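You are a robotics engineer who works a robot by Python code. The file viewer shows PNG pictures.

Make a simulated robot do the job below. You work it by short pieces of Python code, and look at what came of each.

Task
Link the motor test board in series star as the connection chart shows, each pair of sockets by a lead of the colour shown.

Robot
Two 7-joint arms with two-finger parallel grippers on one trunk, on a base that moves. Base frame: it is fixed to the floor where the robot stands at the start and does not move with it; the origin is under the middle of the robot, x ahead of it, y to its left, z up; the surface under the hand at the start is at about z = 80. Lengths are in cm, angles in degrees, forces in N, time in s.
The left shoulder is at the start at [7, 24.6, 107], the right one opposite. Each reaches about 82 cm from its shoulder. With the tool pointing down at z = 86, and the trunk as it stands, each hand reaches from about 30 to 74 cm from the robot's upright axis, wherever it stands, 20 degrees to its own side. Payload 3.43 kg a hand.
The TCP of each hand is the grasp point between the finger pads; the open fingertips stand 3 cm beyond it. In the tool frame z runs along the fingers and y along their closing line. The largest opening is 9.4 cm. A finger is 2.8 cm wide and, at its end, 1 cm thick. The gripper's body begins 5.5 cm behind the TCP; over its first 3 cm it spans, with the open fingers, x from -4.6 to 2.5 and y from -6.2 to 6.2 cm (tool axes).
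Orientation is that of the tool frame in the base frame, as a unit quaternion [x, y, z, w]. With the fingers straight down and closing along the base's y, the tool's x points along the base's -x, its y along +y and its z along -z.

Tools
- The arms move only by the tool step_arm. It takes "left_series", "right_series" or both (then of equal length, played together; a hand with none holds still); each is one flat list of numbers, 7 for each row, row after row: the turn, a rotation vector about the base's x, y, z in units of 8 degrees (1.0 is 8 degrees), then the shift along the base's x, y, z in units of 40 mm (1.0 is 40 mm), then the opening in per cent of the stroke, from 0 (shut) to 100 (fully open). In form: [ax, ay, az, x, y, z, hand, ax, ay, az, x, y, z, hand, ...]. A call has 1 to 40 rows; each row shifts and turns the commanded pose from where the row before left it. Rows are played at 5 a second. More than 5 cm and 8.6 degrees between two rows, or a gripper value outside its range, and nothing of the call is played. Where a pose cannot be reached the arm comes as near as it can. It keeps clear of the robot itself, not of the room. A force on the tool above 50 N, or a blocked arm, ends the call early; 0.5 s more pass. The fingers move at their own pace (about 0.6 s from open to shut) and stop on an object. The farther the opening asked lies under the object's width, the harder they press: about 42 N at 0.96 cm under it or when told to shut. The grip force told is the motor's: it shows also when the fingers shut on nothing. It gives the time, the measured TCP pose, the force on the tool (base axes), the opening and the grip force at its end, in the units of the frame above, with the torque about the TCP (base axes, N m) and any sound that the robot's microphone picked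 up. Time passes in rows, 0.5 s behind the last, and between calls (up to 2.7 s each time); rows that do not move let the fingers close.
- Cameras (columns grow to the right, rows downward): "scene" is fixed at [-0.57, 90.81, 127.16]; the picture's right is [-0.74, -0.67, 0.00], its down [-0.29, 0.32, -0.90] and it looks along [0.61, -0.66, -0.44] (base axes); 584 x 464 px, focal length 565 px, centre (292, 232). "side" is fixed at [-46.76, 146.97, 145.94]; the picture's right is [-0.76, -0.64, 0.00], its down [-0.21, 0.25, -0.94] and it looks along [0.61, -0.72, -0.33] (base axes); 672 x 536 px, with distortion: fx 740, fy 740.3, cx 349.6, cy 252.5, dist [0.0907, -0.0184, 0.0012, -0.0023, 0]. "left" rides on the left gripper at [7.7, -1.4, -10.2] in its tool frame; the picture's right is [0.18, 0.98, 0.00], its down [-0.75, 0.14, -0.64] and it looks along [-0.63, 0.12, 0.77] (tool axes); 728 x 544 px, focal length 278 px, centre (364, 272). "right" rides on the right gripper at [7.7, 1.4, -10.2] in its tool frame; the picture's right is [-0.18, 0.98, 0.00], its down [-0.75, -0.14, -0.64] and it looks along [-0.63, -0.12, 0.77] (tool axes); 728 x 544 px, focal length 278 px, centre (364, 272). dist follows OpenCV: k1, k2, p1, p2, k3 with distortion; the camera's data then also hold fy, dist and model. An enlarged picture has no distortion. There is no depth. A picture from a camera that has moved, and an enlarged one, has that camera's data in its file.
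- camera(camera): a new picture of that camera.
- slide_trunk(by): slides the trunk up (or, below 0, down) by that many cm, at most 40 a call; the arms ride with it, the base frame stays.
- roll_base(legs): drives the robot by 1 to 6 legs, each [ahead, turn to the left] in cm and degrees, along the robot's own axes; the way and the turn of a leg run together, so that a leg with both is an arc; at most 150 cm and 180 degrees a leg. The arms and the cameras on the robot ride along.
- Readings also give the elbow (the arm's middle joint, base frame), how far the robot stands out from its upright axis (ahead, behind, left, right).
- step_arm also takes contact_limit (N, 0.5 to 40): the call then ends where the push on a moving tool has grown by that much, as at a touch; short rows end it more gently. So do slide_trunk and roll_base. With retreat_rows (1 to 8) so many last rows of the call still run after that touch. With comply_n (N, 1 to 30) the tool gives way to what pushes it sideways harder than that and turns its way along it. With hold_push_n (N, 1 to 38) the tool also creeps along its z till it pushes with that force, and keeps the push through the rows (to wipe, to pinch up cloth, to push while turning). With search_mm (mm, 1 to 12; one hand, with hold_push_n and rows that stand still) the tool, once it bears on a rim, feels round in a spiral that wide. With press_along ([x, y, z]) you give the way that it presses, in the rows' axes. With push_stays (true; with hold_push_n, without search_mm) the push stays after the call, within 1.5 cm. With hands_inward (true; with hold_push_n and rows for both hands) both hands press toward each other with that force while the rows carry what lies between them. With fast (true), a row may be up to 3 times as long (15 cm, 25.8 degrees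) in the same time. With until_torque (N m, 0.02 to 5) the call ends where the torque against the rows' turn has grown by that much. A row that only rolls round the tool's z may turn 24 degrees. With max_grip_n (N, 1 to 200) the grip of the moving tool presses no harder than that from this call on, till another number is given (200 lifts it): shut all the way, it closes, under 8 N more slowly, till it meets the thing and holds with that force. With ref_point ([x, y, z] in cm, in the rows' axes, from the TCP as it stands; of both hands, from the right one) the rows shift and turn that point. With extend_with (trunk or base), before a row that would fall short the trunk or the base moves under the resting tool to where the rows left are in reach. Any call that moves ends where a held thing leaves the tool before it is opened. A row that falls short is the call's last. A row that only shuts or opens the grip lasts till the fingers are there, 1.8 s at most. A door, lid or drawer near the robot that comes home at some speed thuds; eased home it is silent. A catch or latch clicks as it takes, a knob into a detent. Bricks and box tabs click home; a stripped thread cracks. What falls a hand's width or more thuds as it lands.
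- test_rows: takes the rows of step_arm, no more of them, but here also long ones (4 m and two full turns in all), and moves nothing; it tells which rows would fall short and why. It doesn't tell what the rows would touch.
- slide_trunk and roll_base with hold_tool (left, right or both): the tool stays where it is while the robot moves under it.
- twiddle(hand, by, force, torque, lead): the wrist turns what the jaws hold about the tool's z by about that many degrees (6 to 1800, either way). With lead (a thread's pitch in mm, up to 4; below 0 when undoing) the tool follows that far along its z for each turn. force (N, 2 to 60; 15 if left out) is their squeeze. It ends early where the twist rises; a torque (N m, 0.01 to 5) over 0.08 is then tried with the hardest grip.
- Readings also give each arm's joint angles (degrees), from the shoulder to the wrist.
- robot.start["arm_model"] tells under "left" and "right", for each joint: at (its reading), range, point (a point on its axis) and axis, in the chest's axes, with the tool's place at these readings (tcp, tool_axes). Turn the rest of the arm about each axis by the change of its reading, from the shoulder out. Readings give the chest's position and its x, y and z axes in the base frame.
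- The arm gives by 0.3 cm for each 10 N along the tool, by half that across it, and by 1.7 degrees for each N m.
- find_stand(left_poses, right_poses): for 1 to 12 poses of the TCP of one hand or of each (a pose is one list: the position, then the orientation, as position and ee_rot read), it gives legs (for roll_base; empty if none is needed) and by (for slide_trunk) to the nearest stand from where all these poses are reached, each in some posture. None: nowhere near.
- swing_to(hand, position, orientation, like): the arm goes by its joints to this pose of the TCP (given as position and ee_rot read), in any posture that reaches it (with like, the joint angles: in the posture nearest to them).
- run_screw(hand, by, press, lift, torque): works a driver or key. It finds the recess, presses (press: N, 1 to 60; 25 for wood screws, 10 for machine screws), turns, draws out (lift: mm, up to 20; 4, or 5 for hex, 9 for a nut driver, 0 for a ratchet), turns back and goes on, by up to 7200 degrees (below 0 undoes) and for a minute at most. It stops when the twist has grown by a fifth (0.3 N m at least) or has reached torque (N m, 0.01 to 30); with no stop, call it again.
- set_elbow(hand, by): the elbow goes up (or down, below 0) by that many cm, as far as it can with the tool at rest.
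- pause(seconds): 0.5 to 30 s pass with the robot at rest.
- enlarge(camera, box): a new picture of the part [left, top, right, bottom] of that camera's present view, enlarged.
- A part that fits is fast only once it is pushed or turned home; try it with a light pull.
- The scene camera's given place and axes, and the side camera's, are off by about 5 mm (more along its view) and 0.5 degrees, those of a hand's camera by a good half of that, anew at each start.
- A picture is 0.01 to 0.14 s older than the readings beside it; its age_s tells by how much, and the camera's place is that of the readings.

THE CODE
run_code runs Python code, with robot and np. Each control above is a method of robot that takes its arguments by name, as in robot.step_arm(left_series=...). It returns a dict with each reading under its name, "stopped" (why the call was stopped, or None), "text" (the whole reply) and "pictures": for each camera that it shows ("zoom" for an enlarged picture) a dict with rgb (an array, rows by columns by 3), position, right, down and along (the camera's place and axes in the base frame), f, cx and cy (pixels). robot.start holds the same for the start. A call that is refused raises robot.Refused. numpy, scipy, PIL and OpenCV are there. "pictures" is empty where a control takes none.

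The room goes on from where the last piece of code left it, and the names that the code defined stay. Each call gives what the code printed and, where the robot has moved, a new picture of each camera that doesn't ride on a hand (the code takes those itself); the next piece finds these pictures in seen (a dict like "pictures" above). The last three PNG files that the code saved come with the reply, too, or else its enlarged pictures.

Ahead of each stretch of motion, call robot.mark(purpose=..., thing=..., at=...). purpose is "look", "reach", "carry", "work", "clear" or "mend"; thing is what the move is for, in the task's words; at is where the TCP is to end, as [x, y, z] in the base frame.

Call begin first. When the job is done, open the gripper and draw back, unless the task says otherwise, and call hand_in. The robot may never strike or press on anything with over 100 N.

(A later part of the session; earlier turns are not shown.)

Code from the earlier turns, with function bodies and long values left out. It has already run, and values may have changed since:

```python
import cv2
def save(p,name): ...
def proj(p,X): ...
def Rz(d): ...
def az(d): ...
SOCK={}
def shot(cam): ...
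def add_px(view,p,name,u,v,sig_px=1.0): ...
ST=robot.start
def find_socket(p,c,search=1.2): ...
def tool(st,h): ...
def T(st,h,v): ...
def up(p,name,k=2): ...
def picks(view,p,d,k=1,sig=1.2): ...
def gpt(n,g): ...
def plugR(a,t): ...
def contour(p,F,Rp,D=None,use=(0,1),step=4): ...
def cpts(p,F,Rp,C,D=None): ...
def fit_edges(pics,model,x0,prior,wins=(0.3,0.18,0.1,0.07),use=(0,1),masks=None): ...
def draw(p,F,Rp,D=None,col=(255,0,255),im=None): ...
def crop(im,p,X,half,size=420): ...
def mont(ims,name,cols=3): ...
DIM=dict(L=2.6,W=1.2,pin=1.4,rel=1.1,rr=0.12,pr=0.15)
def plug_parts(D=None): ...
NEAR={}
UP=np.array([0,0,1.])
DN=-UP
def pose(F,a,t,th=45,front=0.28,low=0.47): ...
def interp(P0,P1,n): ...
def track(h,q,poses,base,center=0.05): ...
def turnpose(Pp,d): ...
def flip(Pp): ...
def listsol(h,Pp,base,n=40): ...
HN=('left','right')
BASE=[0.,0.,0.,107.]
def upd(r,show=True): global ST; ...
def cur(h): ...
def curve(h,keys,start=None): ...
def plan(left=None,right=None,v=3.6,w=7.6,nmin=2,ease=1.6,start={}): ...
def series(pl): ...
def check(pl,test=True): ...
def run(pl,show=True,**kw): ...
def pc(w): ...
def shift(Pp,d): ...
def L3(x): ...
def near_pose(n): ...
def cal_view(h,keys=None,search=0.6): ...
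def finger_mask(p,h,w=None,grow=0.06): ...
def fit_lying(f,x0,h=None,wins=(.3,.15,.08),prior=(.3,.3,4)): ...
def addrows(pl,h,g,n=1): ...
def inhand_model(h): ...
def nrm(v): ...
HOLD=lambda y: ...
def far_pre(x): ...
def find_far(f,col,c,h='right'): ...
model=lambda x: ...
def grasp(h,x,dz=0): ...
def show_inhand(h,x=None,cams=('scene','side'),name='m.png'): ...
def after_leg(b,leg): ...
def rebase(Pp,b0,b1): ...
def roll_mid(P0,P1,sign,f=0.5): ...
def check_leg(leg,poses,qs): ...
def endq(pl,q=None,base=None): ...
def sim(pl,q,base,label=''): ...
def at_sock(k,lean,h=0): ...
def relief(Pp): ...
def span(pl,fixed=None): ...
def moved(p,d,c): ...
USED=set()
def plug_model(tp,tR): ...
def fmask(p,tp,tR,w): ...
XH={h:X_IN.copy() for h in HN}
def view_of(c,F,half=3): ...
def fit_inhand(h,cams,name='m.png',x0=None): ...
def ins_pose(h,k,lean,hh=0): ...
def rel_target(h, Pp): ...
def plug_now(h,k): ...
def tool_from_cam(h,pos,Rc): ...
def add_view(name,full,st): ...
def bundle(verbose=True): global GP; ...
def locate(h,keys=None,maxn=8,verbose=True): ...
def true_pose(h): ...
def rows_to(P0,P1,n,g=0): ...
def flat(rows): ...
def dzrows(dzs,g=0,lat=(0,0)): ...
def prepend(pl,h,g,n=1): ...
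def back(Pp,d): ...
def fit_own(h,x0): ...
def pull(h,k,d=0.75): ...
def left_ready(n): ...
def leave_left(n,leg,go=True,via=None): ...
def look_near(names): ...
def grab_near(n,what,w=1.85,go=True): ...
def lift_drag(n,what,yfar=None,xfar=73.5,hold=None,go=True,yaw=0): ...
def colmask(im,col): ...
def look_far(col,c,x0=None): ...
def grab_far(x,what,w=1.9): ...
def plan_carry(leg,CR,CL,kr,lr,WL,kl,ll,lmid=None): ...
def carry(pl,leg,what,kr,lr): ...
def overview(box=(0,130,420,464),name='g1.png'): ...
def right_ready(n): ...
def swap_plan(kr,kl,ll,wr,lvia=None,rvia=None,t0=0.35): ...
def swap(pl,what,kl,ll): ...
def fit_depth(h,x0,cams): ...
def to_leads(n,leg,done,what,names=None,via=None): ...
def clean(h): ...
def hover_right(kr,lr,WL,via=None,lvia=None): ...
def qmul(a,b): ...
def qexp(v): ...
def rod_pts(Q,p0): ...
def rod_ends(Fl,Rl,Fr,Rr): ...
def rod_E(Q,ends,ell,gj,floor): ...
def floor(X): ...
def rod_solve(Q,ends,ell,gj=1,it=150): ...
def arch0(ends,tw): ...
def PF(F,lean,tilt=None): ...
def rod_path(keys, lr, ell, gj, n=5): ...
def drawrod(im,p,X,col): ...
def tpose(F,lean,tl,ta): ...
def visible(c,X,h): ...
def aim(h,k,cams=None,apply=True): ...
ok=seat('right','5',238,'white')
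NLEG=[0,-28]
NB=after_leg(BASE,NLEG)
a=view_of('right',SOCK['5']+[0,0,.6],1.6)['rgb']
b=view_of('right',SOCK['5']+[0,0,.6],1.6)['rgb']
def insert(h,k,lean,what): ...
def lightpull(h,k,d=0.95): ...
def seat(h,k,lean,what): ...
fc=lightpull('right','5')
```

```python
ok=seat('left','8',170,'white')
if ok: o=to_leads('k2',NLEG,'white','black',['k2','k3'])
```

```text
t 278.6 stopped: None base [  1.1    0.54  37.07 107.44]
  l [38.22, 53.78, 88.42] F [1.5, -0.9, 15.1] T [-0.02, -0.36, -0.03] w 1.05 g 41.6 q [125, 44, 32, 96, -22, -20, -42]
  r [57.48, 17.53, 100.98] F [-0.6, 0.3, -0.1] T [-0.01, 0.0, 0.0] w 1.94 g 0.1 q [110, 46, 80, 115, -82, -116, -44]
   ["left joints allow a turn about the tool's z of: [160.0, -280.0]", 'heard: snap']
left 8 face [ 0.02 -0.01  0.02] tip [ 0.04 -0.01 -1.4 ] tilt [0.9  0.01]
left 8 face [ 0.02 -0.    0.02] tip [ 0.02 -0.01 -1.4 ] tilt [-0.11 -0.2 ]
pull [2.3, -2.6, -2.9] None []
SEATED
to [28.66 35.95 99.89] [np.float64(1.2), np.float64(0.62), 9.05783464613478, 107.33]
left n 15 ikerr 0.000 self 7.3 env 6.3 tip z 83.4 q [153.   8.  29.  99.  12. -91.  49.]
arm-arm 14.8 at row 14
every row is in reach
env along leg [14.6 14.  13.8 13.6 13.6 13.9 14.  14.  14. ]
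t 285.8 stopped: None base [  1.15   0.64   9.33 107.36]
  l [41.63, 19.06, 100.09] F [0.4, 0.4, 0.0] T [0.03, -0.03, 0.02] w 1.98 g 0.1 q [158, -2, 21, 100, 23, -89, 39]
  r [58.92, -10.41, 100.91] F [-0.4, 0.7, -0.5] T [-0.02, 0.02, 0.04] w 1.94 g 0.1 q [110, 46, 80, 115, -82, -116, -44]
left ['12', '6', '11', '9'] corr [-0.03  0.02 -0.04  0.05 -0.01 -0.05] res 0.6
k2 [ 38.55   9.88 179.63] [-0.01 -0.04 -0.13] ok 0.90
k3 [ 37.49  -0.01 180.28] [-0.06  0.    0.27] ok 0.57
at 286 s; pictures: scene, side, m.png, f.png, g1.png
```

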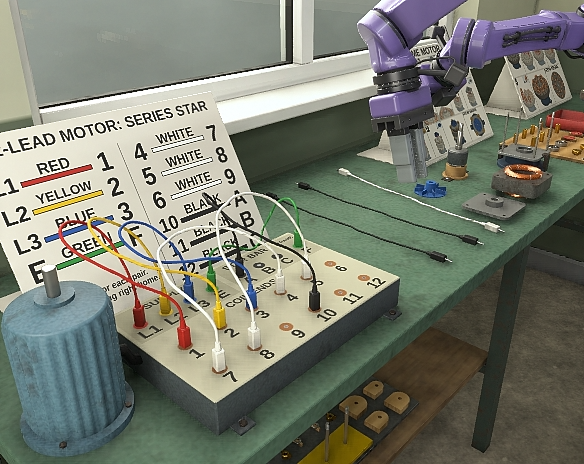

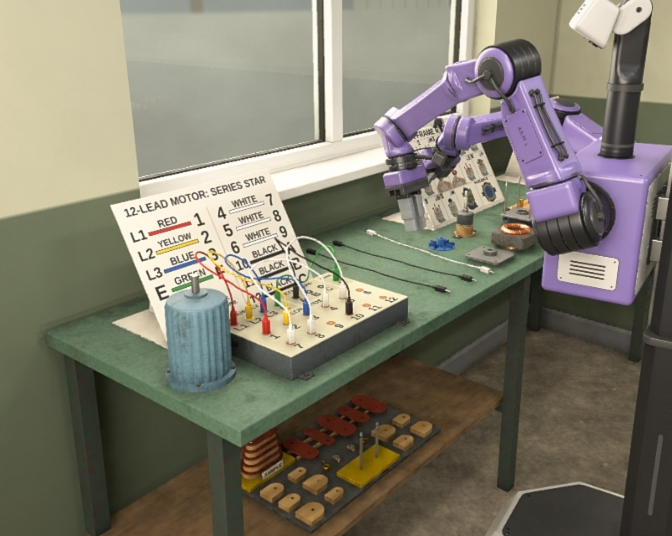

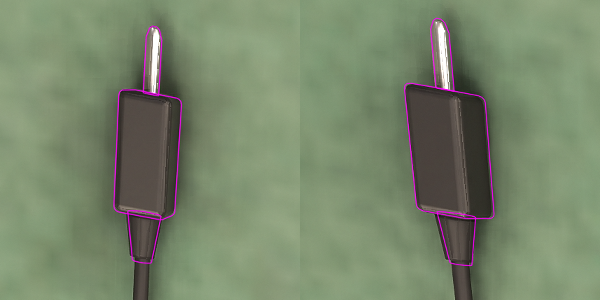

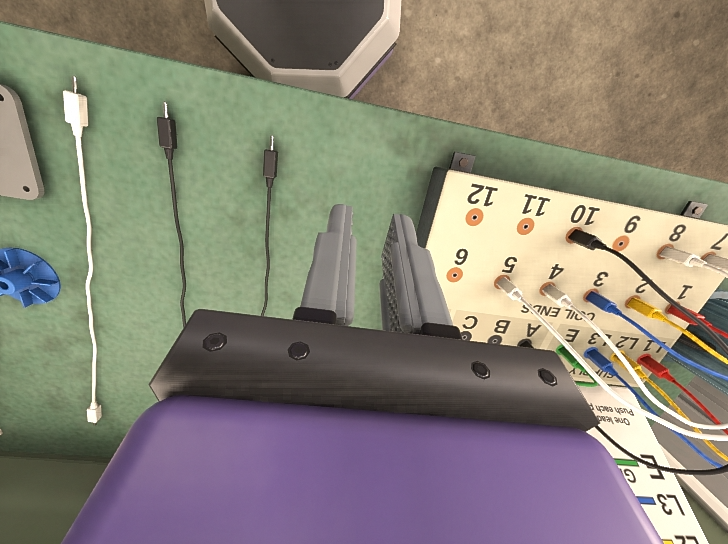

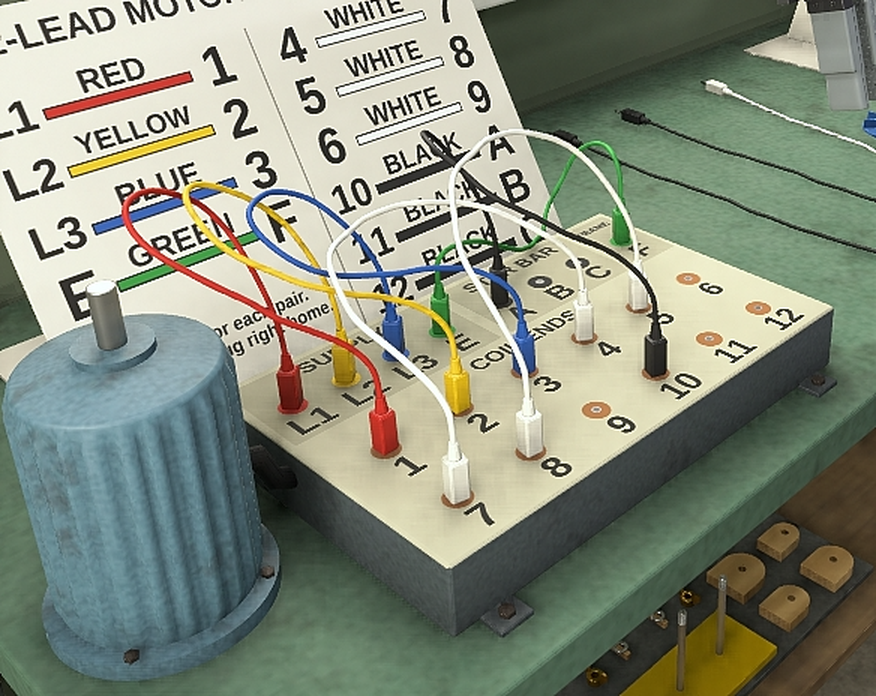

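```python
NEAR['k2']=o['k2']
r=grab_near('k2','black',2.1)
assert 0.95<ST['left_width']<1.2
xf=lift_drag('k2','black',yfar=9.6,xfar=73.7);print(ST['right_elbow'])
```

```text
left n 13 ikerr 0.000 self 4.6 env 5.4 tip z 80.2 q [ 109.   -5.   39.   69.   19. -112.   68.]
arm-arm 8.5 at row 5
every row is in reach
t 289.1 stopped: None base [  1.16   0.6    9.33 107.35]
  l [41.92, 9.92, 83.29] F [0.6, 0.4, 0.3] T [0.02, -0.02, 0.01] w 1.08 g 41.7 q [114, -13, 27, 69, 31, -110, 58]
  r [58.92, -10.44, 100.9] F [0.1, 0.2, 0.0] T [0.0, -0.02, 0.02] w 1.94 g 0.0 q [110, 46, 80, 115, -82, -116, -44]
   ["left joints allow a turn about the tool's z of: [300.0, -50.0]"]
left no sockets seen
left own [ 0.55 -0.03  4.29 45.   -0.13] ok 0.79 s 0.03 t -0.00
off [-0.01  0.03 -0.01]
left n 15 ikerr 0.000 self 4.1 env 6.3 tip z 81.1 q [144.  29.  44. 128. -27. -51.  45.]
right n 15 ikerr 0.000 self 8.8 env 10.9 tip z 85.7 q [  99.   12.   71.   82. -102.  -82.  -64.]
arm-arm 7.6 at row 14
every row is in reach
t 292.8 stopped: None base [  1.17   0.66   9.33 107.38]
  l [34.77, 11.51, 92.06] F [1.8, 0.1, -0.6] T [-0.04, -0.02, 0.0] w 1.08 g 41.3 q [156, 15, 34, 128, -2, -42, 21]
  r [64.88, 9.48, 88.91] F [1.0, 0.3, 0.2] T [0.0, 0.0, 0.05] w 1.94 g 0.0 q [92, 14, 80, 82, -107, -88, -66]
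   ["left joints allow a turn about the tool's z of: [300.0, -190.0]", "right joints allow a turn about the tool's z of: [270.0, -110.0]"]
far [74.07  9.8   0.35] [74.03  9.78 -0.41] ok 0.54
[41.3, -22.23, 107.75]
at 293 s; pictures: scene, side, m.png
```

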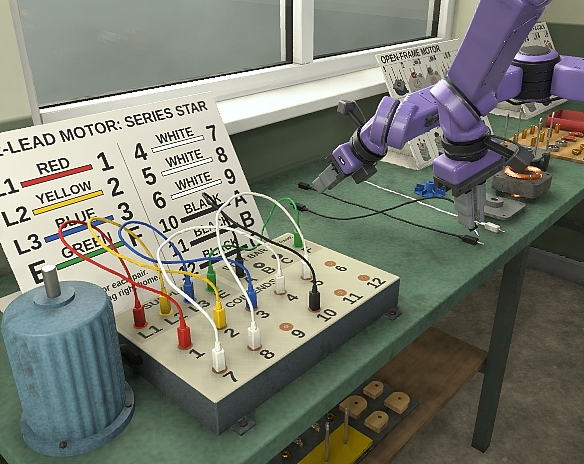

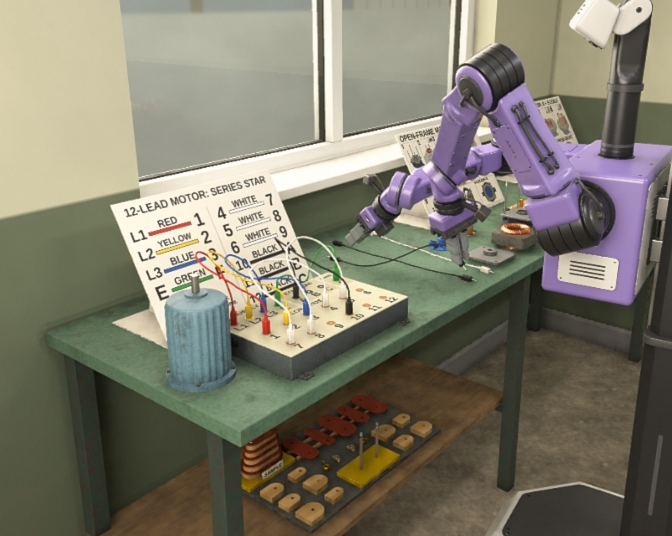

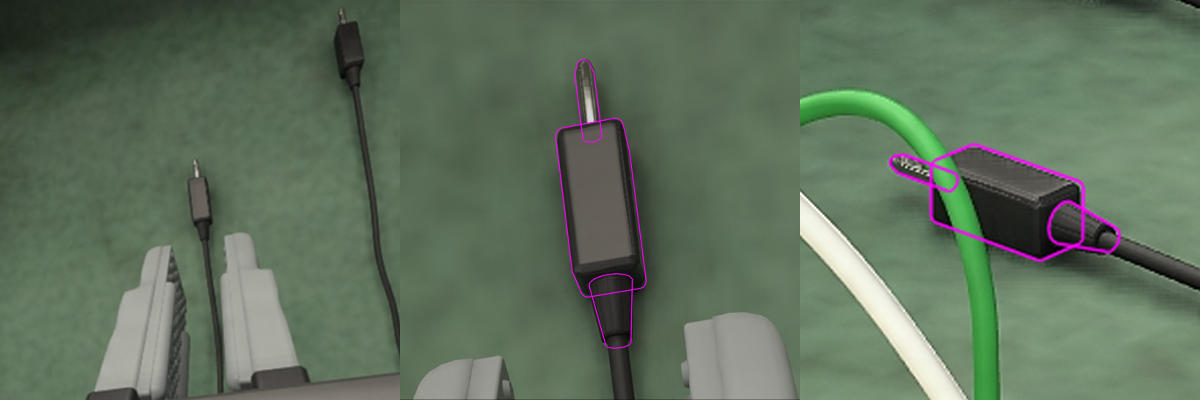

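```python
r=grab_far(xf+[-0.04,0,0],'black',2.1)
LEG=[0,27];CR=pose([50.5,31,97],DN,az(237));CL=tpose([30,39,96],158,16,85);WL=tpose([33.5,39,92],158,18,92)
pl=plan_carry(LEG,CR,CL,'B',237,WL,'11',160)
```

```text
right n 9 ikerr 0.000 self 7.6 env 5.4 tip z 80.2 q [  90.    5.   70.   62. -109.  -71.  -75.]
arm-arm 8.2 at row 0
every row is in reach
t 295.3 stopped: None base [  1.19   0.65   9.33 107.38]
  l [34.78, 11.5, 92.06] F [0.1, 0.4, -0.1] T [0.0, -0.02, 0.02] w 1.08 g 41.6 q [156, 15, 34, 128, -2, -42, 21]
  r [70.4, 9.91, 83.26] F [0.3, -0.9, -0.2] T [-0.02, 0.03, 0.03] w 1.08 g 42.4 q [85, 7, 78, 62, -113, -75, -77]
   ["right joints allow a turn about the tool's z of: [280.0, -100.0]"]
right own [ 0.56  0.02  4.3  45.   -0.04] ok 0.78 s 0.04 t 0.00
off [-0.1   0.09 -0.03]
stand [  1.2   0.6  36.3 107.4]
now-frame targets [ 56.62   3.99 100.39] [43.02 24.5  99.05]
left n 22 ikerr 0.000 self 9.2 env 12.4 tip z 87.4 q [130.  78.  54. 125. -38. -51.  -7.]
right n 22 ikerr 0.000 self 7.9 env 6.5 tip z 81.2 q [109.  41.  81. 114. -94. -73.  83.]
arm-arm 10.5 at row 3
every row is in reach
span [34. 30. 27. 26. 24. 22. 22. 22.] max 34.2
env along leg [12.4 13.1 14.  14.  13.8 14.  14.1 14.5 15.1]
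hover l n 6 ikerr 0.000 self 17.7 env 13.6 q [118.  71.  58. 120. -38. -40. -17.] elb [-15.  53. 111.]
hover r n 6 ikerr 0.000 self 11.6 env 5.6 q [  98.   27.   75.   93. -107.  -58.   77.] elb [ 49.  -8. 111.]
hover arm-arm 12.7 at row 5
ins r n 3 ikerr 0.000 self 11.5 env 3.4 q [  97.   26.   73.   92. -110.  -56.   79.] elb [ 49.  -7. 110.]
ins arm-arm 12.4 at row 2
left l n 10 ikerr 0.000 self 14.2 env 6.1 q [123.  43.  43. 116. -82. -18.  17.] elb [ -2.  51. 118.]
left r n 10 ikerr 0.000 self 11.5 env 4.1 q [114.  72.  73. 122. -89. -62.  53.] elb [ 46. -30. 111.]
left arm-arm 11.5 at row 1
at 295 s; pictures: scene, side, m.png
```

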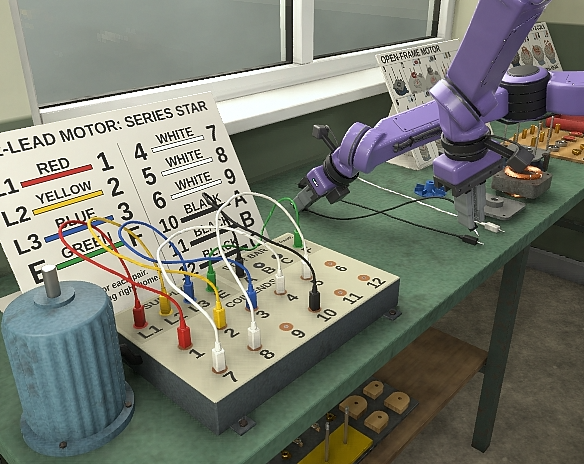

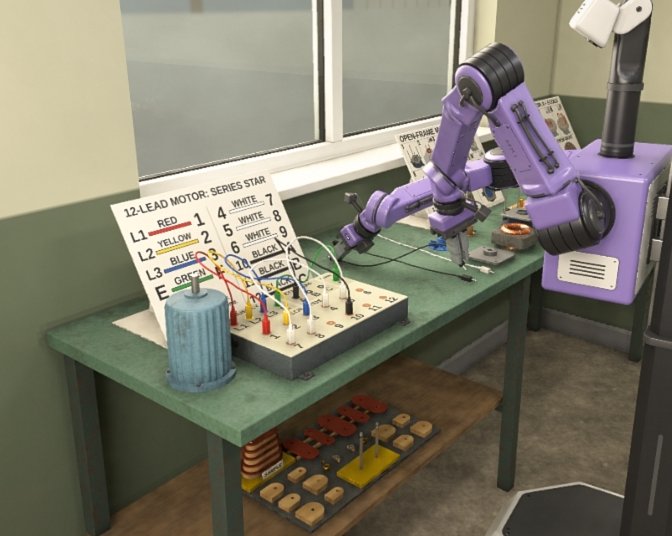

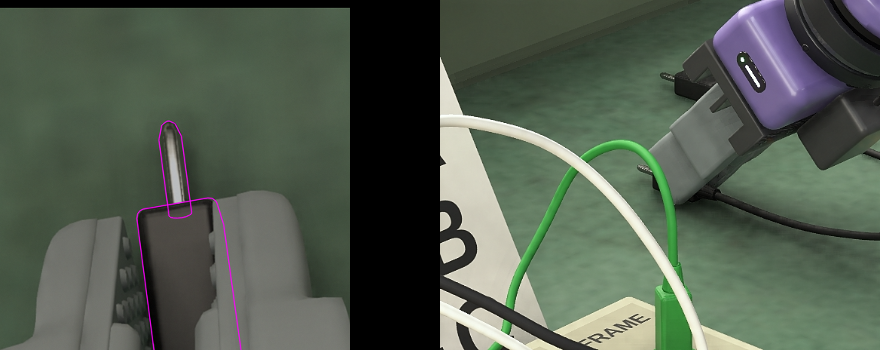

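```python
WL=tpose([33.5,39,92],153,18,92)
carry(pl,LEG,'black','B',237);print(ST['right_elbow'])
f=locate('right');im=f['rgb'].copy();H=at_sock('B',237,0)
def boxdraw(im,p,Pp,b,col):
    X=Pp[0]+np.array([[x,y,z] for x in b[0] for y in b[1] for z in b[2]])@Pp[1].T;u=proj(p,X)
    for i in range(8):
        for j in(1,2,4):
            if i&j==0: cv2.line(im,tuple(np.round(u[i]).astype(int).tolist()),tuple(np.round(u[i+j]).astype(int).tolist()),col,1,cv2.LINE_AA)
g=locate('left');im2=g['rgb'].copy()
for i_,p_ in((im,f),(im2,g)):
    boxdraw(i_,p_,H,((-2.45,2.45),(-4.75,4.75),(-7.5,-5.6)),(255,0,255));boxdraw(i_,p_,H,((-1.4,1.4),(-2.2,2.2),(-5.6,3)),(0,255,255))
mont([im,im2],'f.png')
```

```text
t 302.3 stopped: None base [  1.2    0.72  36.49 106.9 ]
  l [27.42, 40.88, 98.99] F [0.4, 0.2, -0.1] T [0.0, 0.03, 0.04] w 1.08 g 42.3 q [159, 65, 22, 125, -20, -42, -24]
  r [49.13, 29.03, 100.51] F [-0.3, 0.1, -0.7] T [0.03, 0.01, 0.04] w 1.08 g 42.0 q [94, 41, 98, 114, -95, -85, 81]
[50.79, -14.5, 108.73]
right ['C', 'B'] corr [ 0.07 -0.07  0.04 -0.04 -0.02 -0.02] res 0.3
left ['11', '9', '12', '6', 'B'] corr [-0.    0.06 -0.04 -0.03 -0.08 -0.03] res 0.3
at 302 s; pictures: scene, side, f.png
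```

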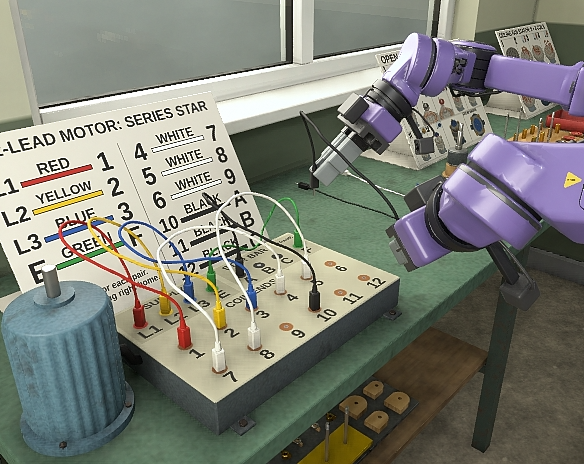

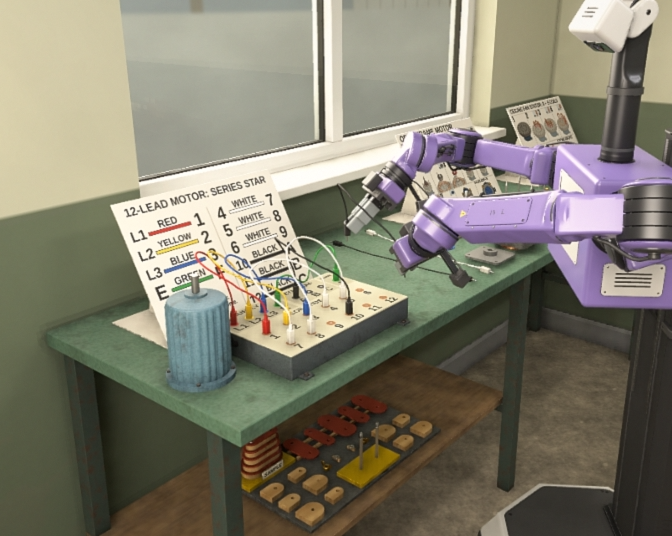

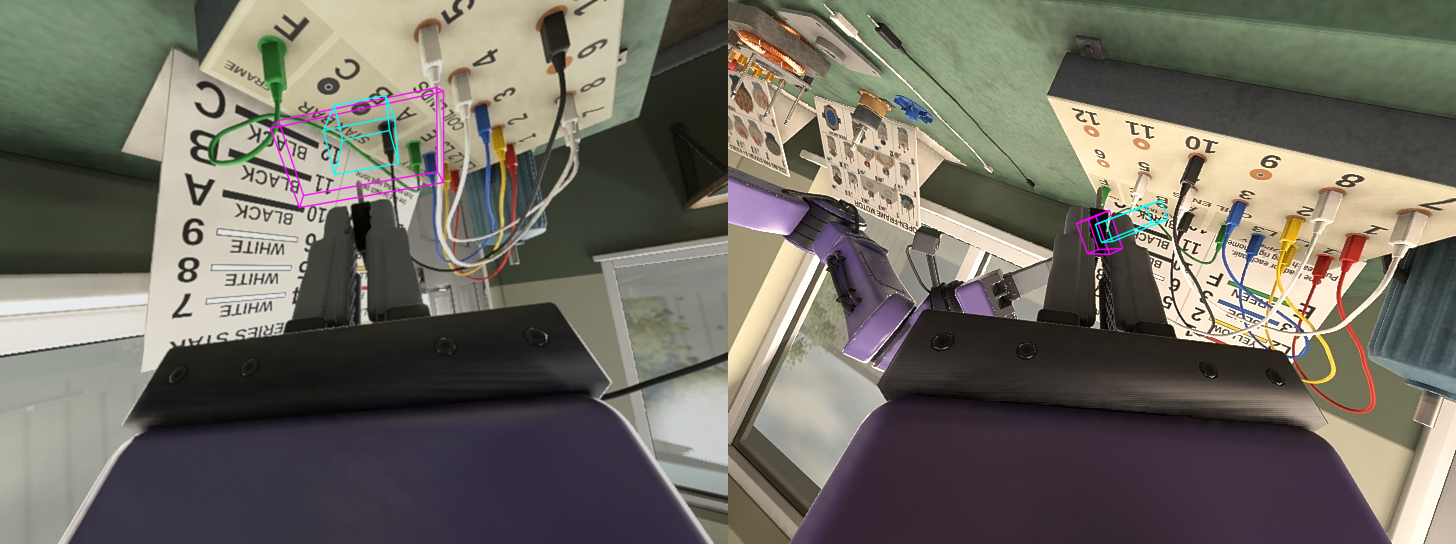

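```python
hover_right('B',238,WL)
aim('right','B');overview();save(shot('right'),'f.png')
```

```text
right ['C', 'B'] corr [ 0.07 -0.07  0.04 -0.04 -0.02 -0.02] res 0.3
right own [ 0.56  0.    4.29 45.   -0.58] ok 0.83 s 0.04 t 0.00
left n 7 ikerr 0.000 self 17.3 env 13.1 tip z 90.4 q [131.  65.  42. 117. -19. -40. -36.]
right n 7 ikerr 0.000 self 12.0 env 5.7 tip z 85.9 q [  89.   29.   87.   93. -108.  -65.   72.]
arm-arm 12.9 at row 6
every row is in reach
span [22. 22. 22.] max 22.5
t 304.3 stopped: None base [  1.18   0.75  36.46 106.94]
  l [31.25, 41.25, 94.87] F [-1.7, -1.0, -0.4] T [0.04, 0.03, 0.01] w 1.08 g 42.5 q [136, 62, 36, 117, -12, -38, -42]
  r [53.73, 36.43, 90.84] F [0.4, -0.3, -0.2] T [0.01, -0.01, 0.0] w 1.08 g 42.2 q [84, 29, 93, 93, -110, -68, 71]
   ["left joints allow a turn about the tool's z of: [150.0, -270.0]", "right joints allow a turn about the tool's z of: [120.0, -250.0]"]
right ['C', 'B', '9'] corr [-0.03 -0.01 -0.03 -0.04  0.   -0.02] res 0.4
right own [ 0.56  0.    4.29 45.   -0.59] ok 0.93 s 0.04 t 0.00
left ['11', '9', '12', '6', 'B'] corr [ 0.16 -0.03 -0.03  0.03 -0.04  0.01] res 0.4
   left dt 0.01 ds 0.00 ok 0.78
   scene dt -0.01 ds -0.01 ok 0.87
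   side dt -0.00 ds -0.04 ok 0.86
right own [ 0.56  0.    4.29 45.   -0.66] ok 0.91 s 0.04 t -0.00
right B face [ 0.09 -0.04  2.38] tip [ 0.1  -0.04  0.96] tilt [ 0.17 -0.13]
at 304 s; pictures: scene, side, m.png, g1.png, f.png
```

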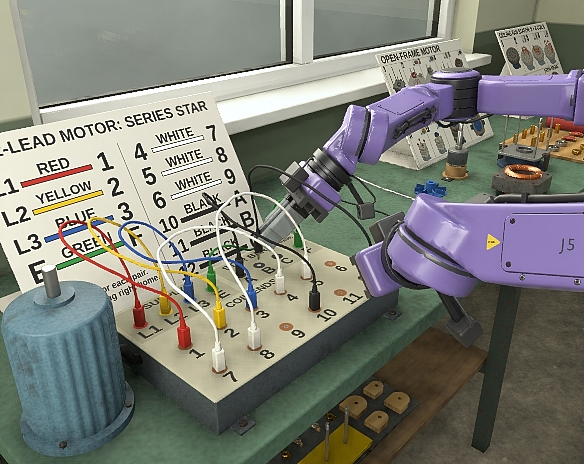

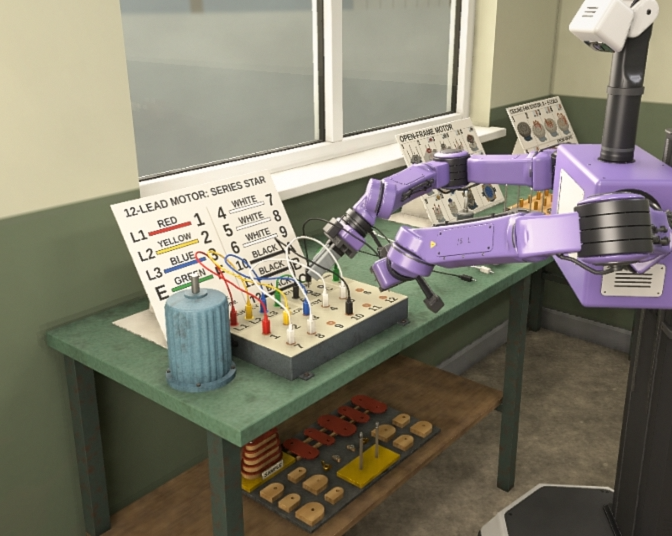

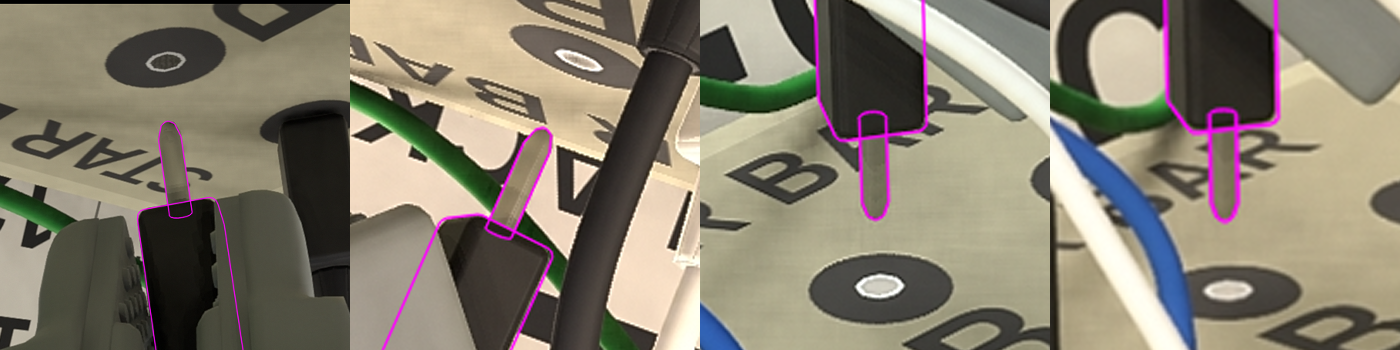

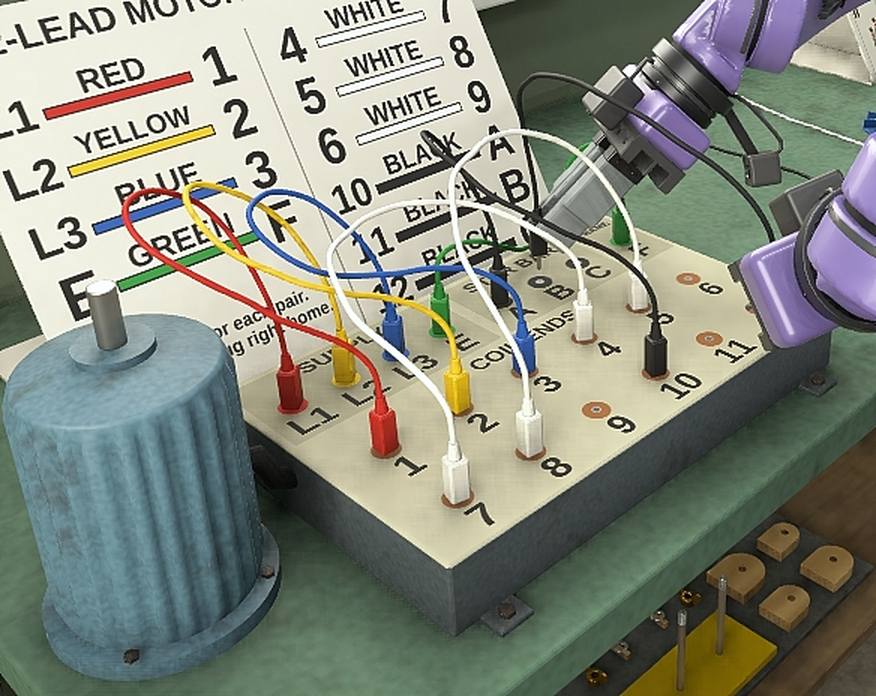

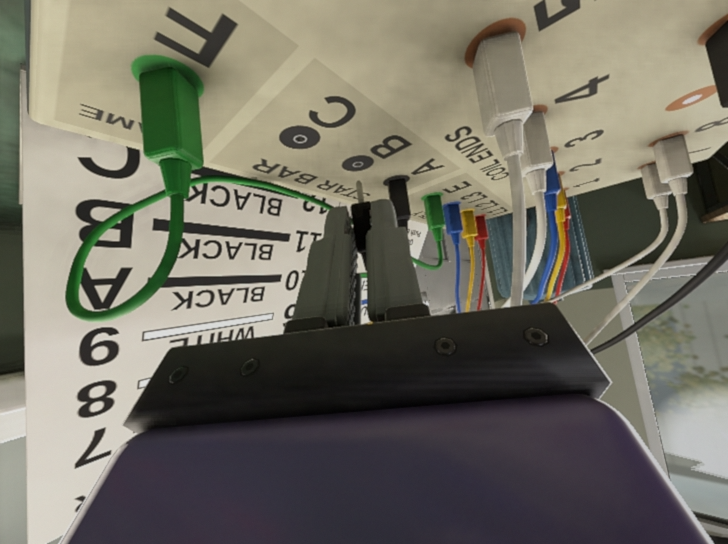

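```python
LEANS={'L1':220,'1':180,'L2':220,'2':176,'L3':220,'3':168,'E':227,'F':146,'4':235,'7':165,'A':233,'10':158,'5':238,'8':170}
def fit_seated(cam,ks,name='f.png'):
    ims=[];out={}
    for k in ks:
        F=SOCK[k]+[0,0,.04];p=view_of(cam,F+[0,0,1.3],2.3)
        model=lambda y:(F+y[:3],plugR(DN,az(LEANS[k]+y[3])),DIM)
        y,ok=fit_edges([p],model,np.zeros(4),np.array([.015,.015,.1,3]),wins=(.15,.08,.05),use=(0,),masks=[finger_mask(p,cam) if cam in HN else None]);out[k]=round(float(y[2]+.04),2)
        ims.append(crop(draw(p,*model(np.r_[0,0,0,y[3]])),p,F+[0,0,1.2],2.0,300))
    print(cam,out);mont(ims,name,5);return out
fit_seated('right',['A','E','5','F','4'])
ok=seat('right','B',238,'black');LEANS['B']=238
NLEG=[0,-39];NB=after_leg(BASE,NLEG);print(np.round(NB,1))
if ok:
    locate('left',verbose=False);XH['left'],_=fit_own('left',XH['left'])
    wr=rebase(pose([61,-21,98.5],az(-22),UP),NB,BASE)
    pl=swap_plan('B','11',153,wr,rvia=[53,23.5,100],lvia=tpose([38,37.3,91],153,16,92),t0=0.35);swap(pl,'black','11',153);aim('left','11');overview();print(ST['right_elbow'])
```

```text
right {'A': 0.03, 'E': 0.02, '5': 0.06, 'F': 0.06, '4': 0.05}
t 307.2 stopped: None base [  0.96   0.66  36.46 107.06]
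  l [31.1, 41.18, 94.93] F [-0.1, -0.3, -0.3] T [0.0, -0.02, 0.03] w 1.08 g 41.7 q [136, 62, 36, 117, -12, -38, -42]
  r [53.66, 36.33, 88.49] F [2.8, 1.9, 12.8] T [0.32, -0.27, -0.02] w 1.08 g 41.9 q [81, 30, 92, 93, -116, -65, 72]
   ["right joints allow a turn about the tool's z of: [120.0, -330.0]", 'heard: snap']
right B face [-0.01 -0.01  0.04] tip [ 0.01  0.01 -1.38] tilt [0.74 0.99]
right B face [0.01 0.01 0.03] tip [ 0.01  0.01 -1.39] tilt [0.1  0.17]
pull [3.0, 3.6, -1.9] None []
SEATED
[  1.1   0.7  -2.5 107.1]
left own [ 0.56  0.    4.3  45.    0.55] ok 0.89 s 0.05 t 0.00
right to [ 58.09  20.55 101.14]
left n 24 ikerr 0.000 self 13.6 env 8.3 tip z 85.9 q [130.  39.  39. 113. -36. -19. -28.]
right n 24 ikerr 0.000 self 12.0 env 3.5 tip z 83.4 q [ 114.   44.   75.  111.  -87. -100.  -60.]
arm-arm 12.3 at row 3
every row is in reach
max span 22.6
t 314.6 stopped: None base [  1.17   0.7   36.46 107.23]
  l [38.4, 37.71, 90.91] F [-0.6, -0.8, -0.3] T [-0.01, 0.01, 0.01] w 1.08 g 42.0 q [134, 36, 34, 113, -22, -16, -41]
  r [57.95, 20.28, 101.38] F [0.5, 0.4, 0.0] T [0.01, 0.05, -0.01] w 1.92 g 0.0 q [99, 45, 92, 112, -89, -113, -59]
   ["left joints allow a turn about the tool's z of: [170.0, -280.0]", "right joints allow a turn about the tool's z of: [230.0, -110.0]"]
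left ['11', '12', '9', '6'] corr [ 0.02 -0.08  0.06  0.05  0.   -0.1 ] res 0.5
left own [ 0.56  0.    4.3  45.    0.17] ok 0.88 s 0.05 t 0.00
   scene dt 0.02 ds 0.02 ok 1.00
   side dt 0.01 ds -0.01 ok 0.90
left own [ 0.57  0.    4.28 45.    0.19] ok 0.87 s 0.04 t 0.02
left 11 face [-0.07 -0.01  2.43] tip [-0.08 -0.02  1.01] tilt [-0.13 -0.2 ]
[50.34, -16.47, 110.99]
at 315 s; pictures: scene, side, f.png, m.png, g1.png
```

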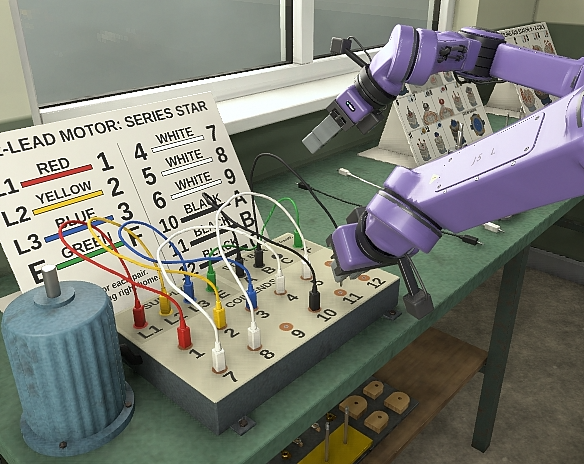

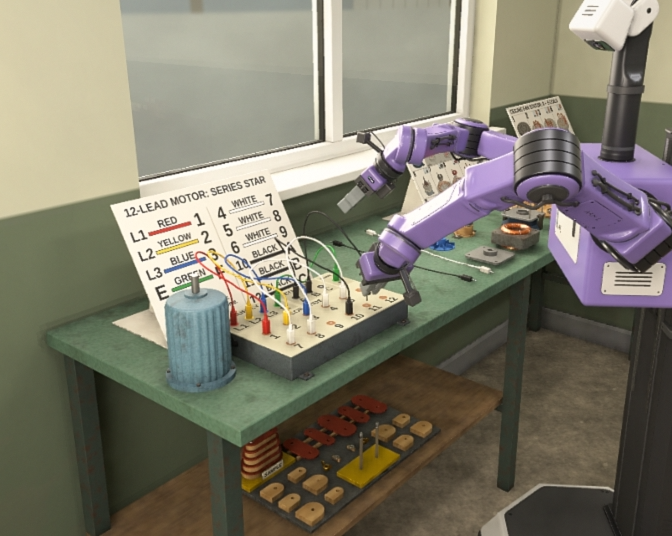

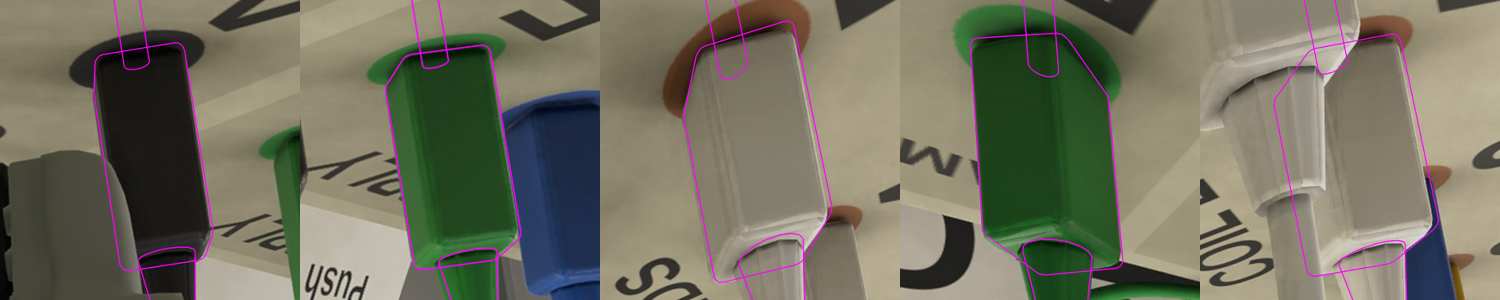

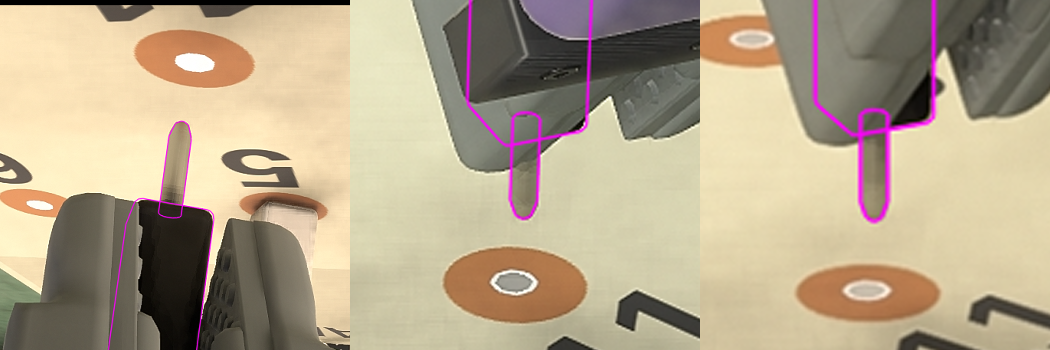

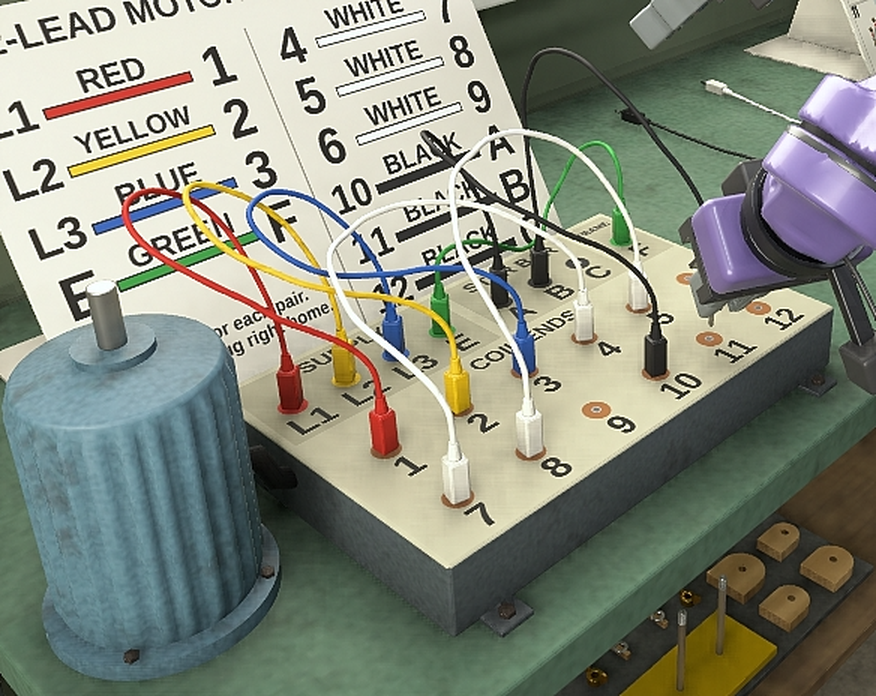

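```python
ok=seat('left','11',153,'black'); LEANS['11']=153
print(ok)
```

```text
t 317.6 stopped: None base [  1.15   0.58  36.45 107.3 ]
  l [38.41, 37.77, 88.44] F [1.9, 0.0, 15.0] T [-0.15, -0.33, 0.0] w 1.08 g 42.1 q [129, 36, 34, 113, -24, -12, -44]
  r [57.73, 20.35, 101.49] F [0.2, -0.6, 0.3] T [0.01, -0.01, -0.02] w 1.92 g 0.0 q [99, 45, 92, 112, -89, -113, -59]
   ["left joints allow a turn about the tool's z of: [170.0, -290.0]", 'heard: snap']
left 11 face [-0.01  0.02  0.03] tip [ 0.02  0.01 -1.39] tilt [ 0.96 -0.36]
left 11 face [0.   0.   0.03] tip [ 0.    0.   -1.39] tilt [-0.07  0.  ]
pull [3.4, -0.3, -3.4] None []
SEATED
True
at 318 s; pictures: scene, side, 1814_zoom.png, 1815_zoom.png, 1816_zoom.png
```

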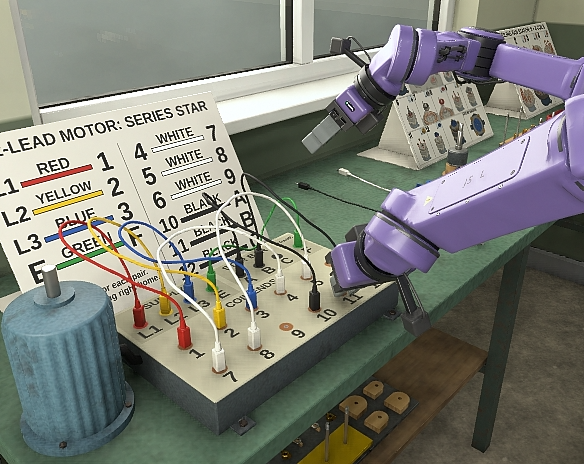

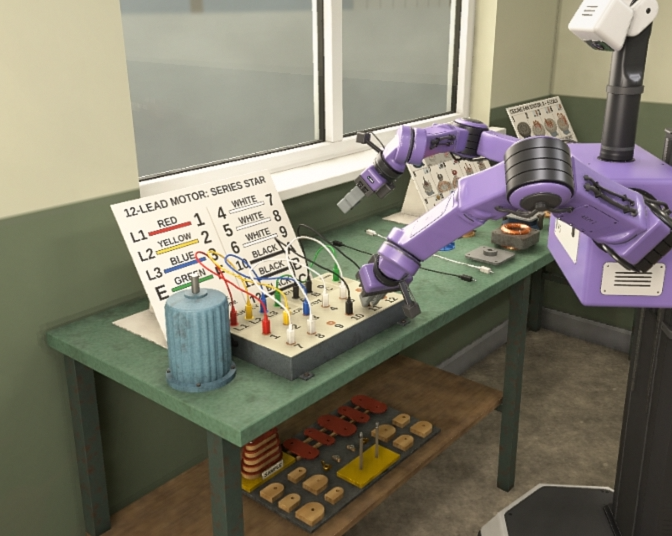

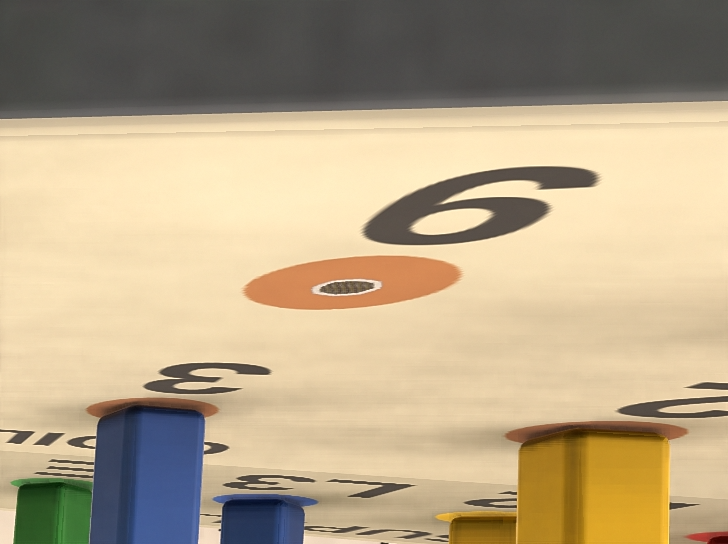

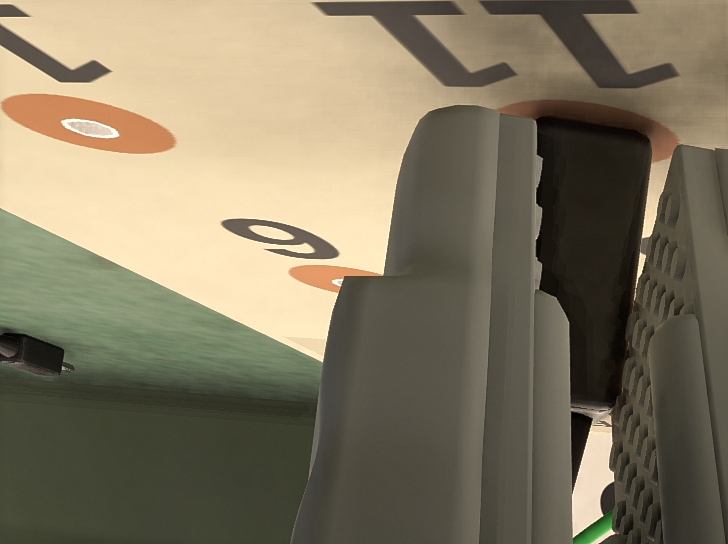

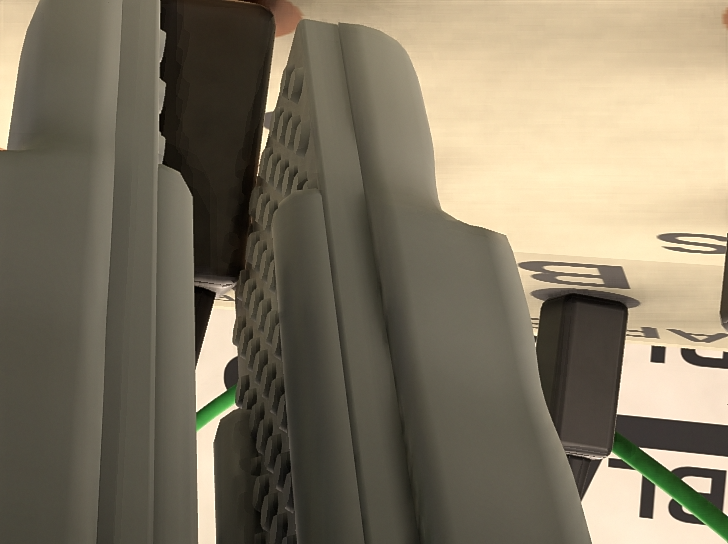

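```python
import inspect
o=to_leads('k3',NLEG,'black','black',['k3','w3'])
print(o)
NEAR['k3']=o['k3']
```

```text
to [26.93 32.18 99.89] [np.float64(1.23), np.float64(0.67), -2.543787241204555, 107.12]
left n 18 ikerr 0.000 self 8.0 env 6.0 tip z 83.5 q [157.  11.  32. 108.  12. -86.  63.]
arm-arm 13.7 at row 17
every row is in reach
env along leg [13.  11.3 10.5 10.5 10.5 10.5 10.6 10.7  6.7]
t 325.6 stopped: None base [  1.18   0.63  -2.32 107.14]
  l [40.97, 9.11, 100.14] F [-0.1, -0.3, 0.7] T [-0.02, -0.03, 0.02] w 1.97 g 0.1 q [164, -3, 22, 108, 28, -84, 47]
  r [57.78, -19.46, 101.36] F [0.1, 0.5, 0.7] T [0.0, -0.02, 0.01] w 1.92 g 0.1 q [100, 45, 92, 112, -89, -112, -59]
left ['12', '6'] corr [ 0.07 -0.05  0.02 -0.1  -0.01 -0.02] res 0.3
k3 [ 37.52  -0.02 179.96] [-0.03 -0.01 -0.05] ok 0.91
w3 [ 36.93  -7.76 172.  ] [-0.03 -0.02 -0.06] ok 0.89
{'k3': array([ 37.52,  -0.02, 179.96]), 'w3': array([ 36.93,  -7.76, 172.  ])}
at 326 s; pictures: scene, side, m.png, f.png, g1.png
```

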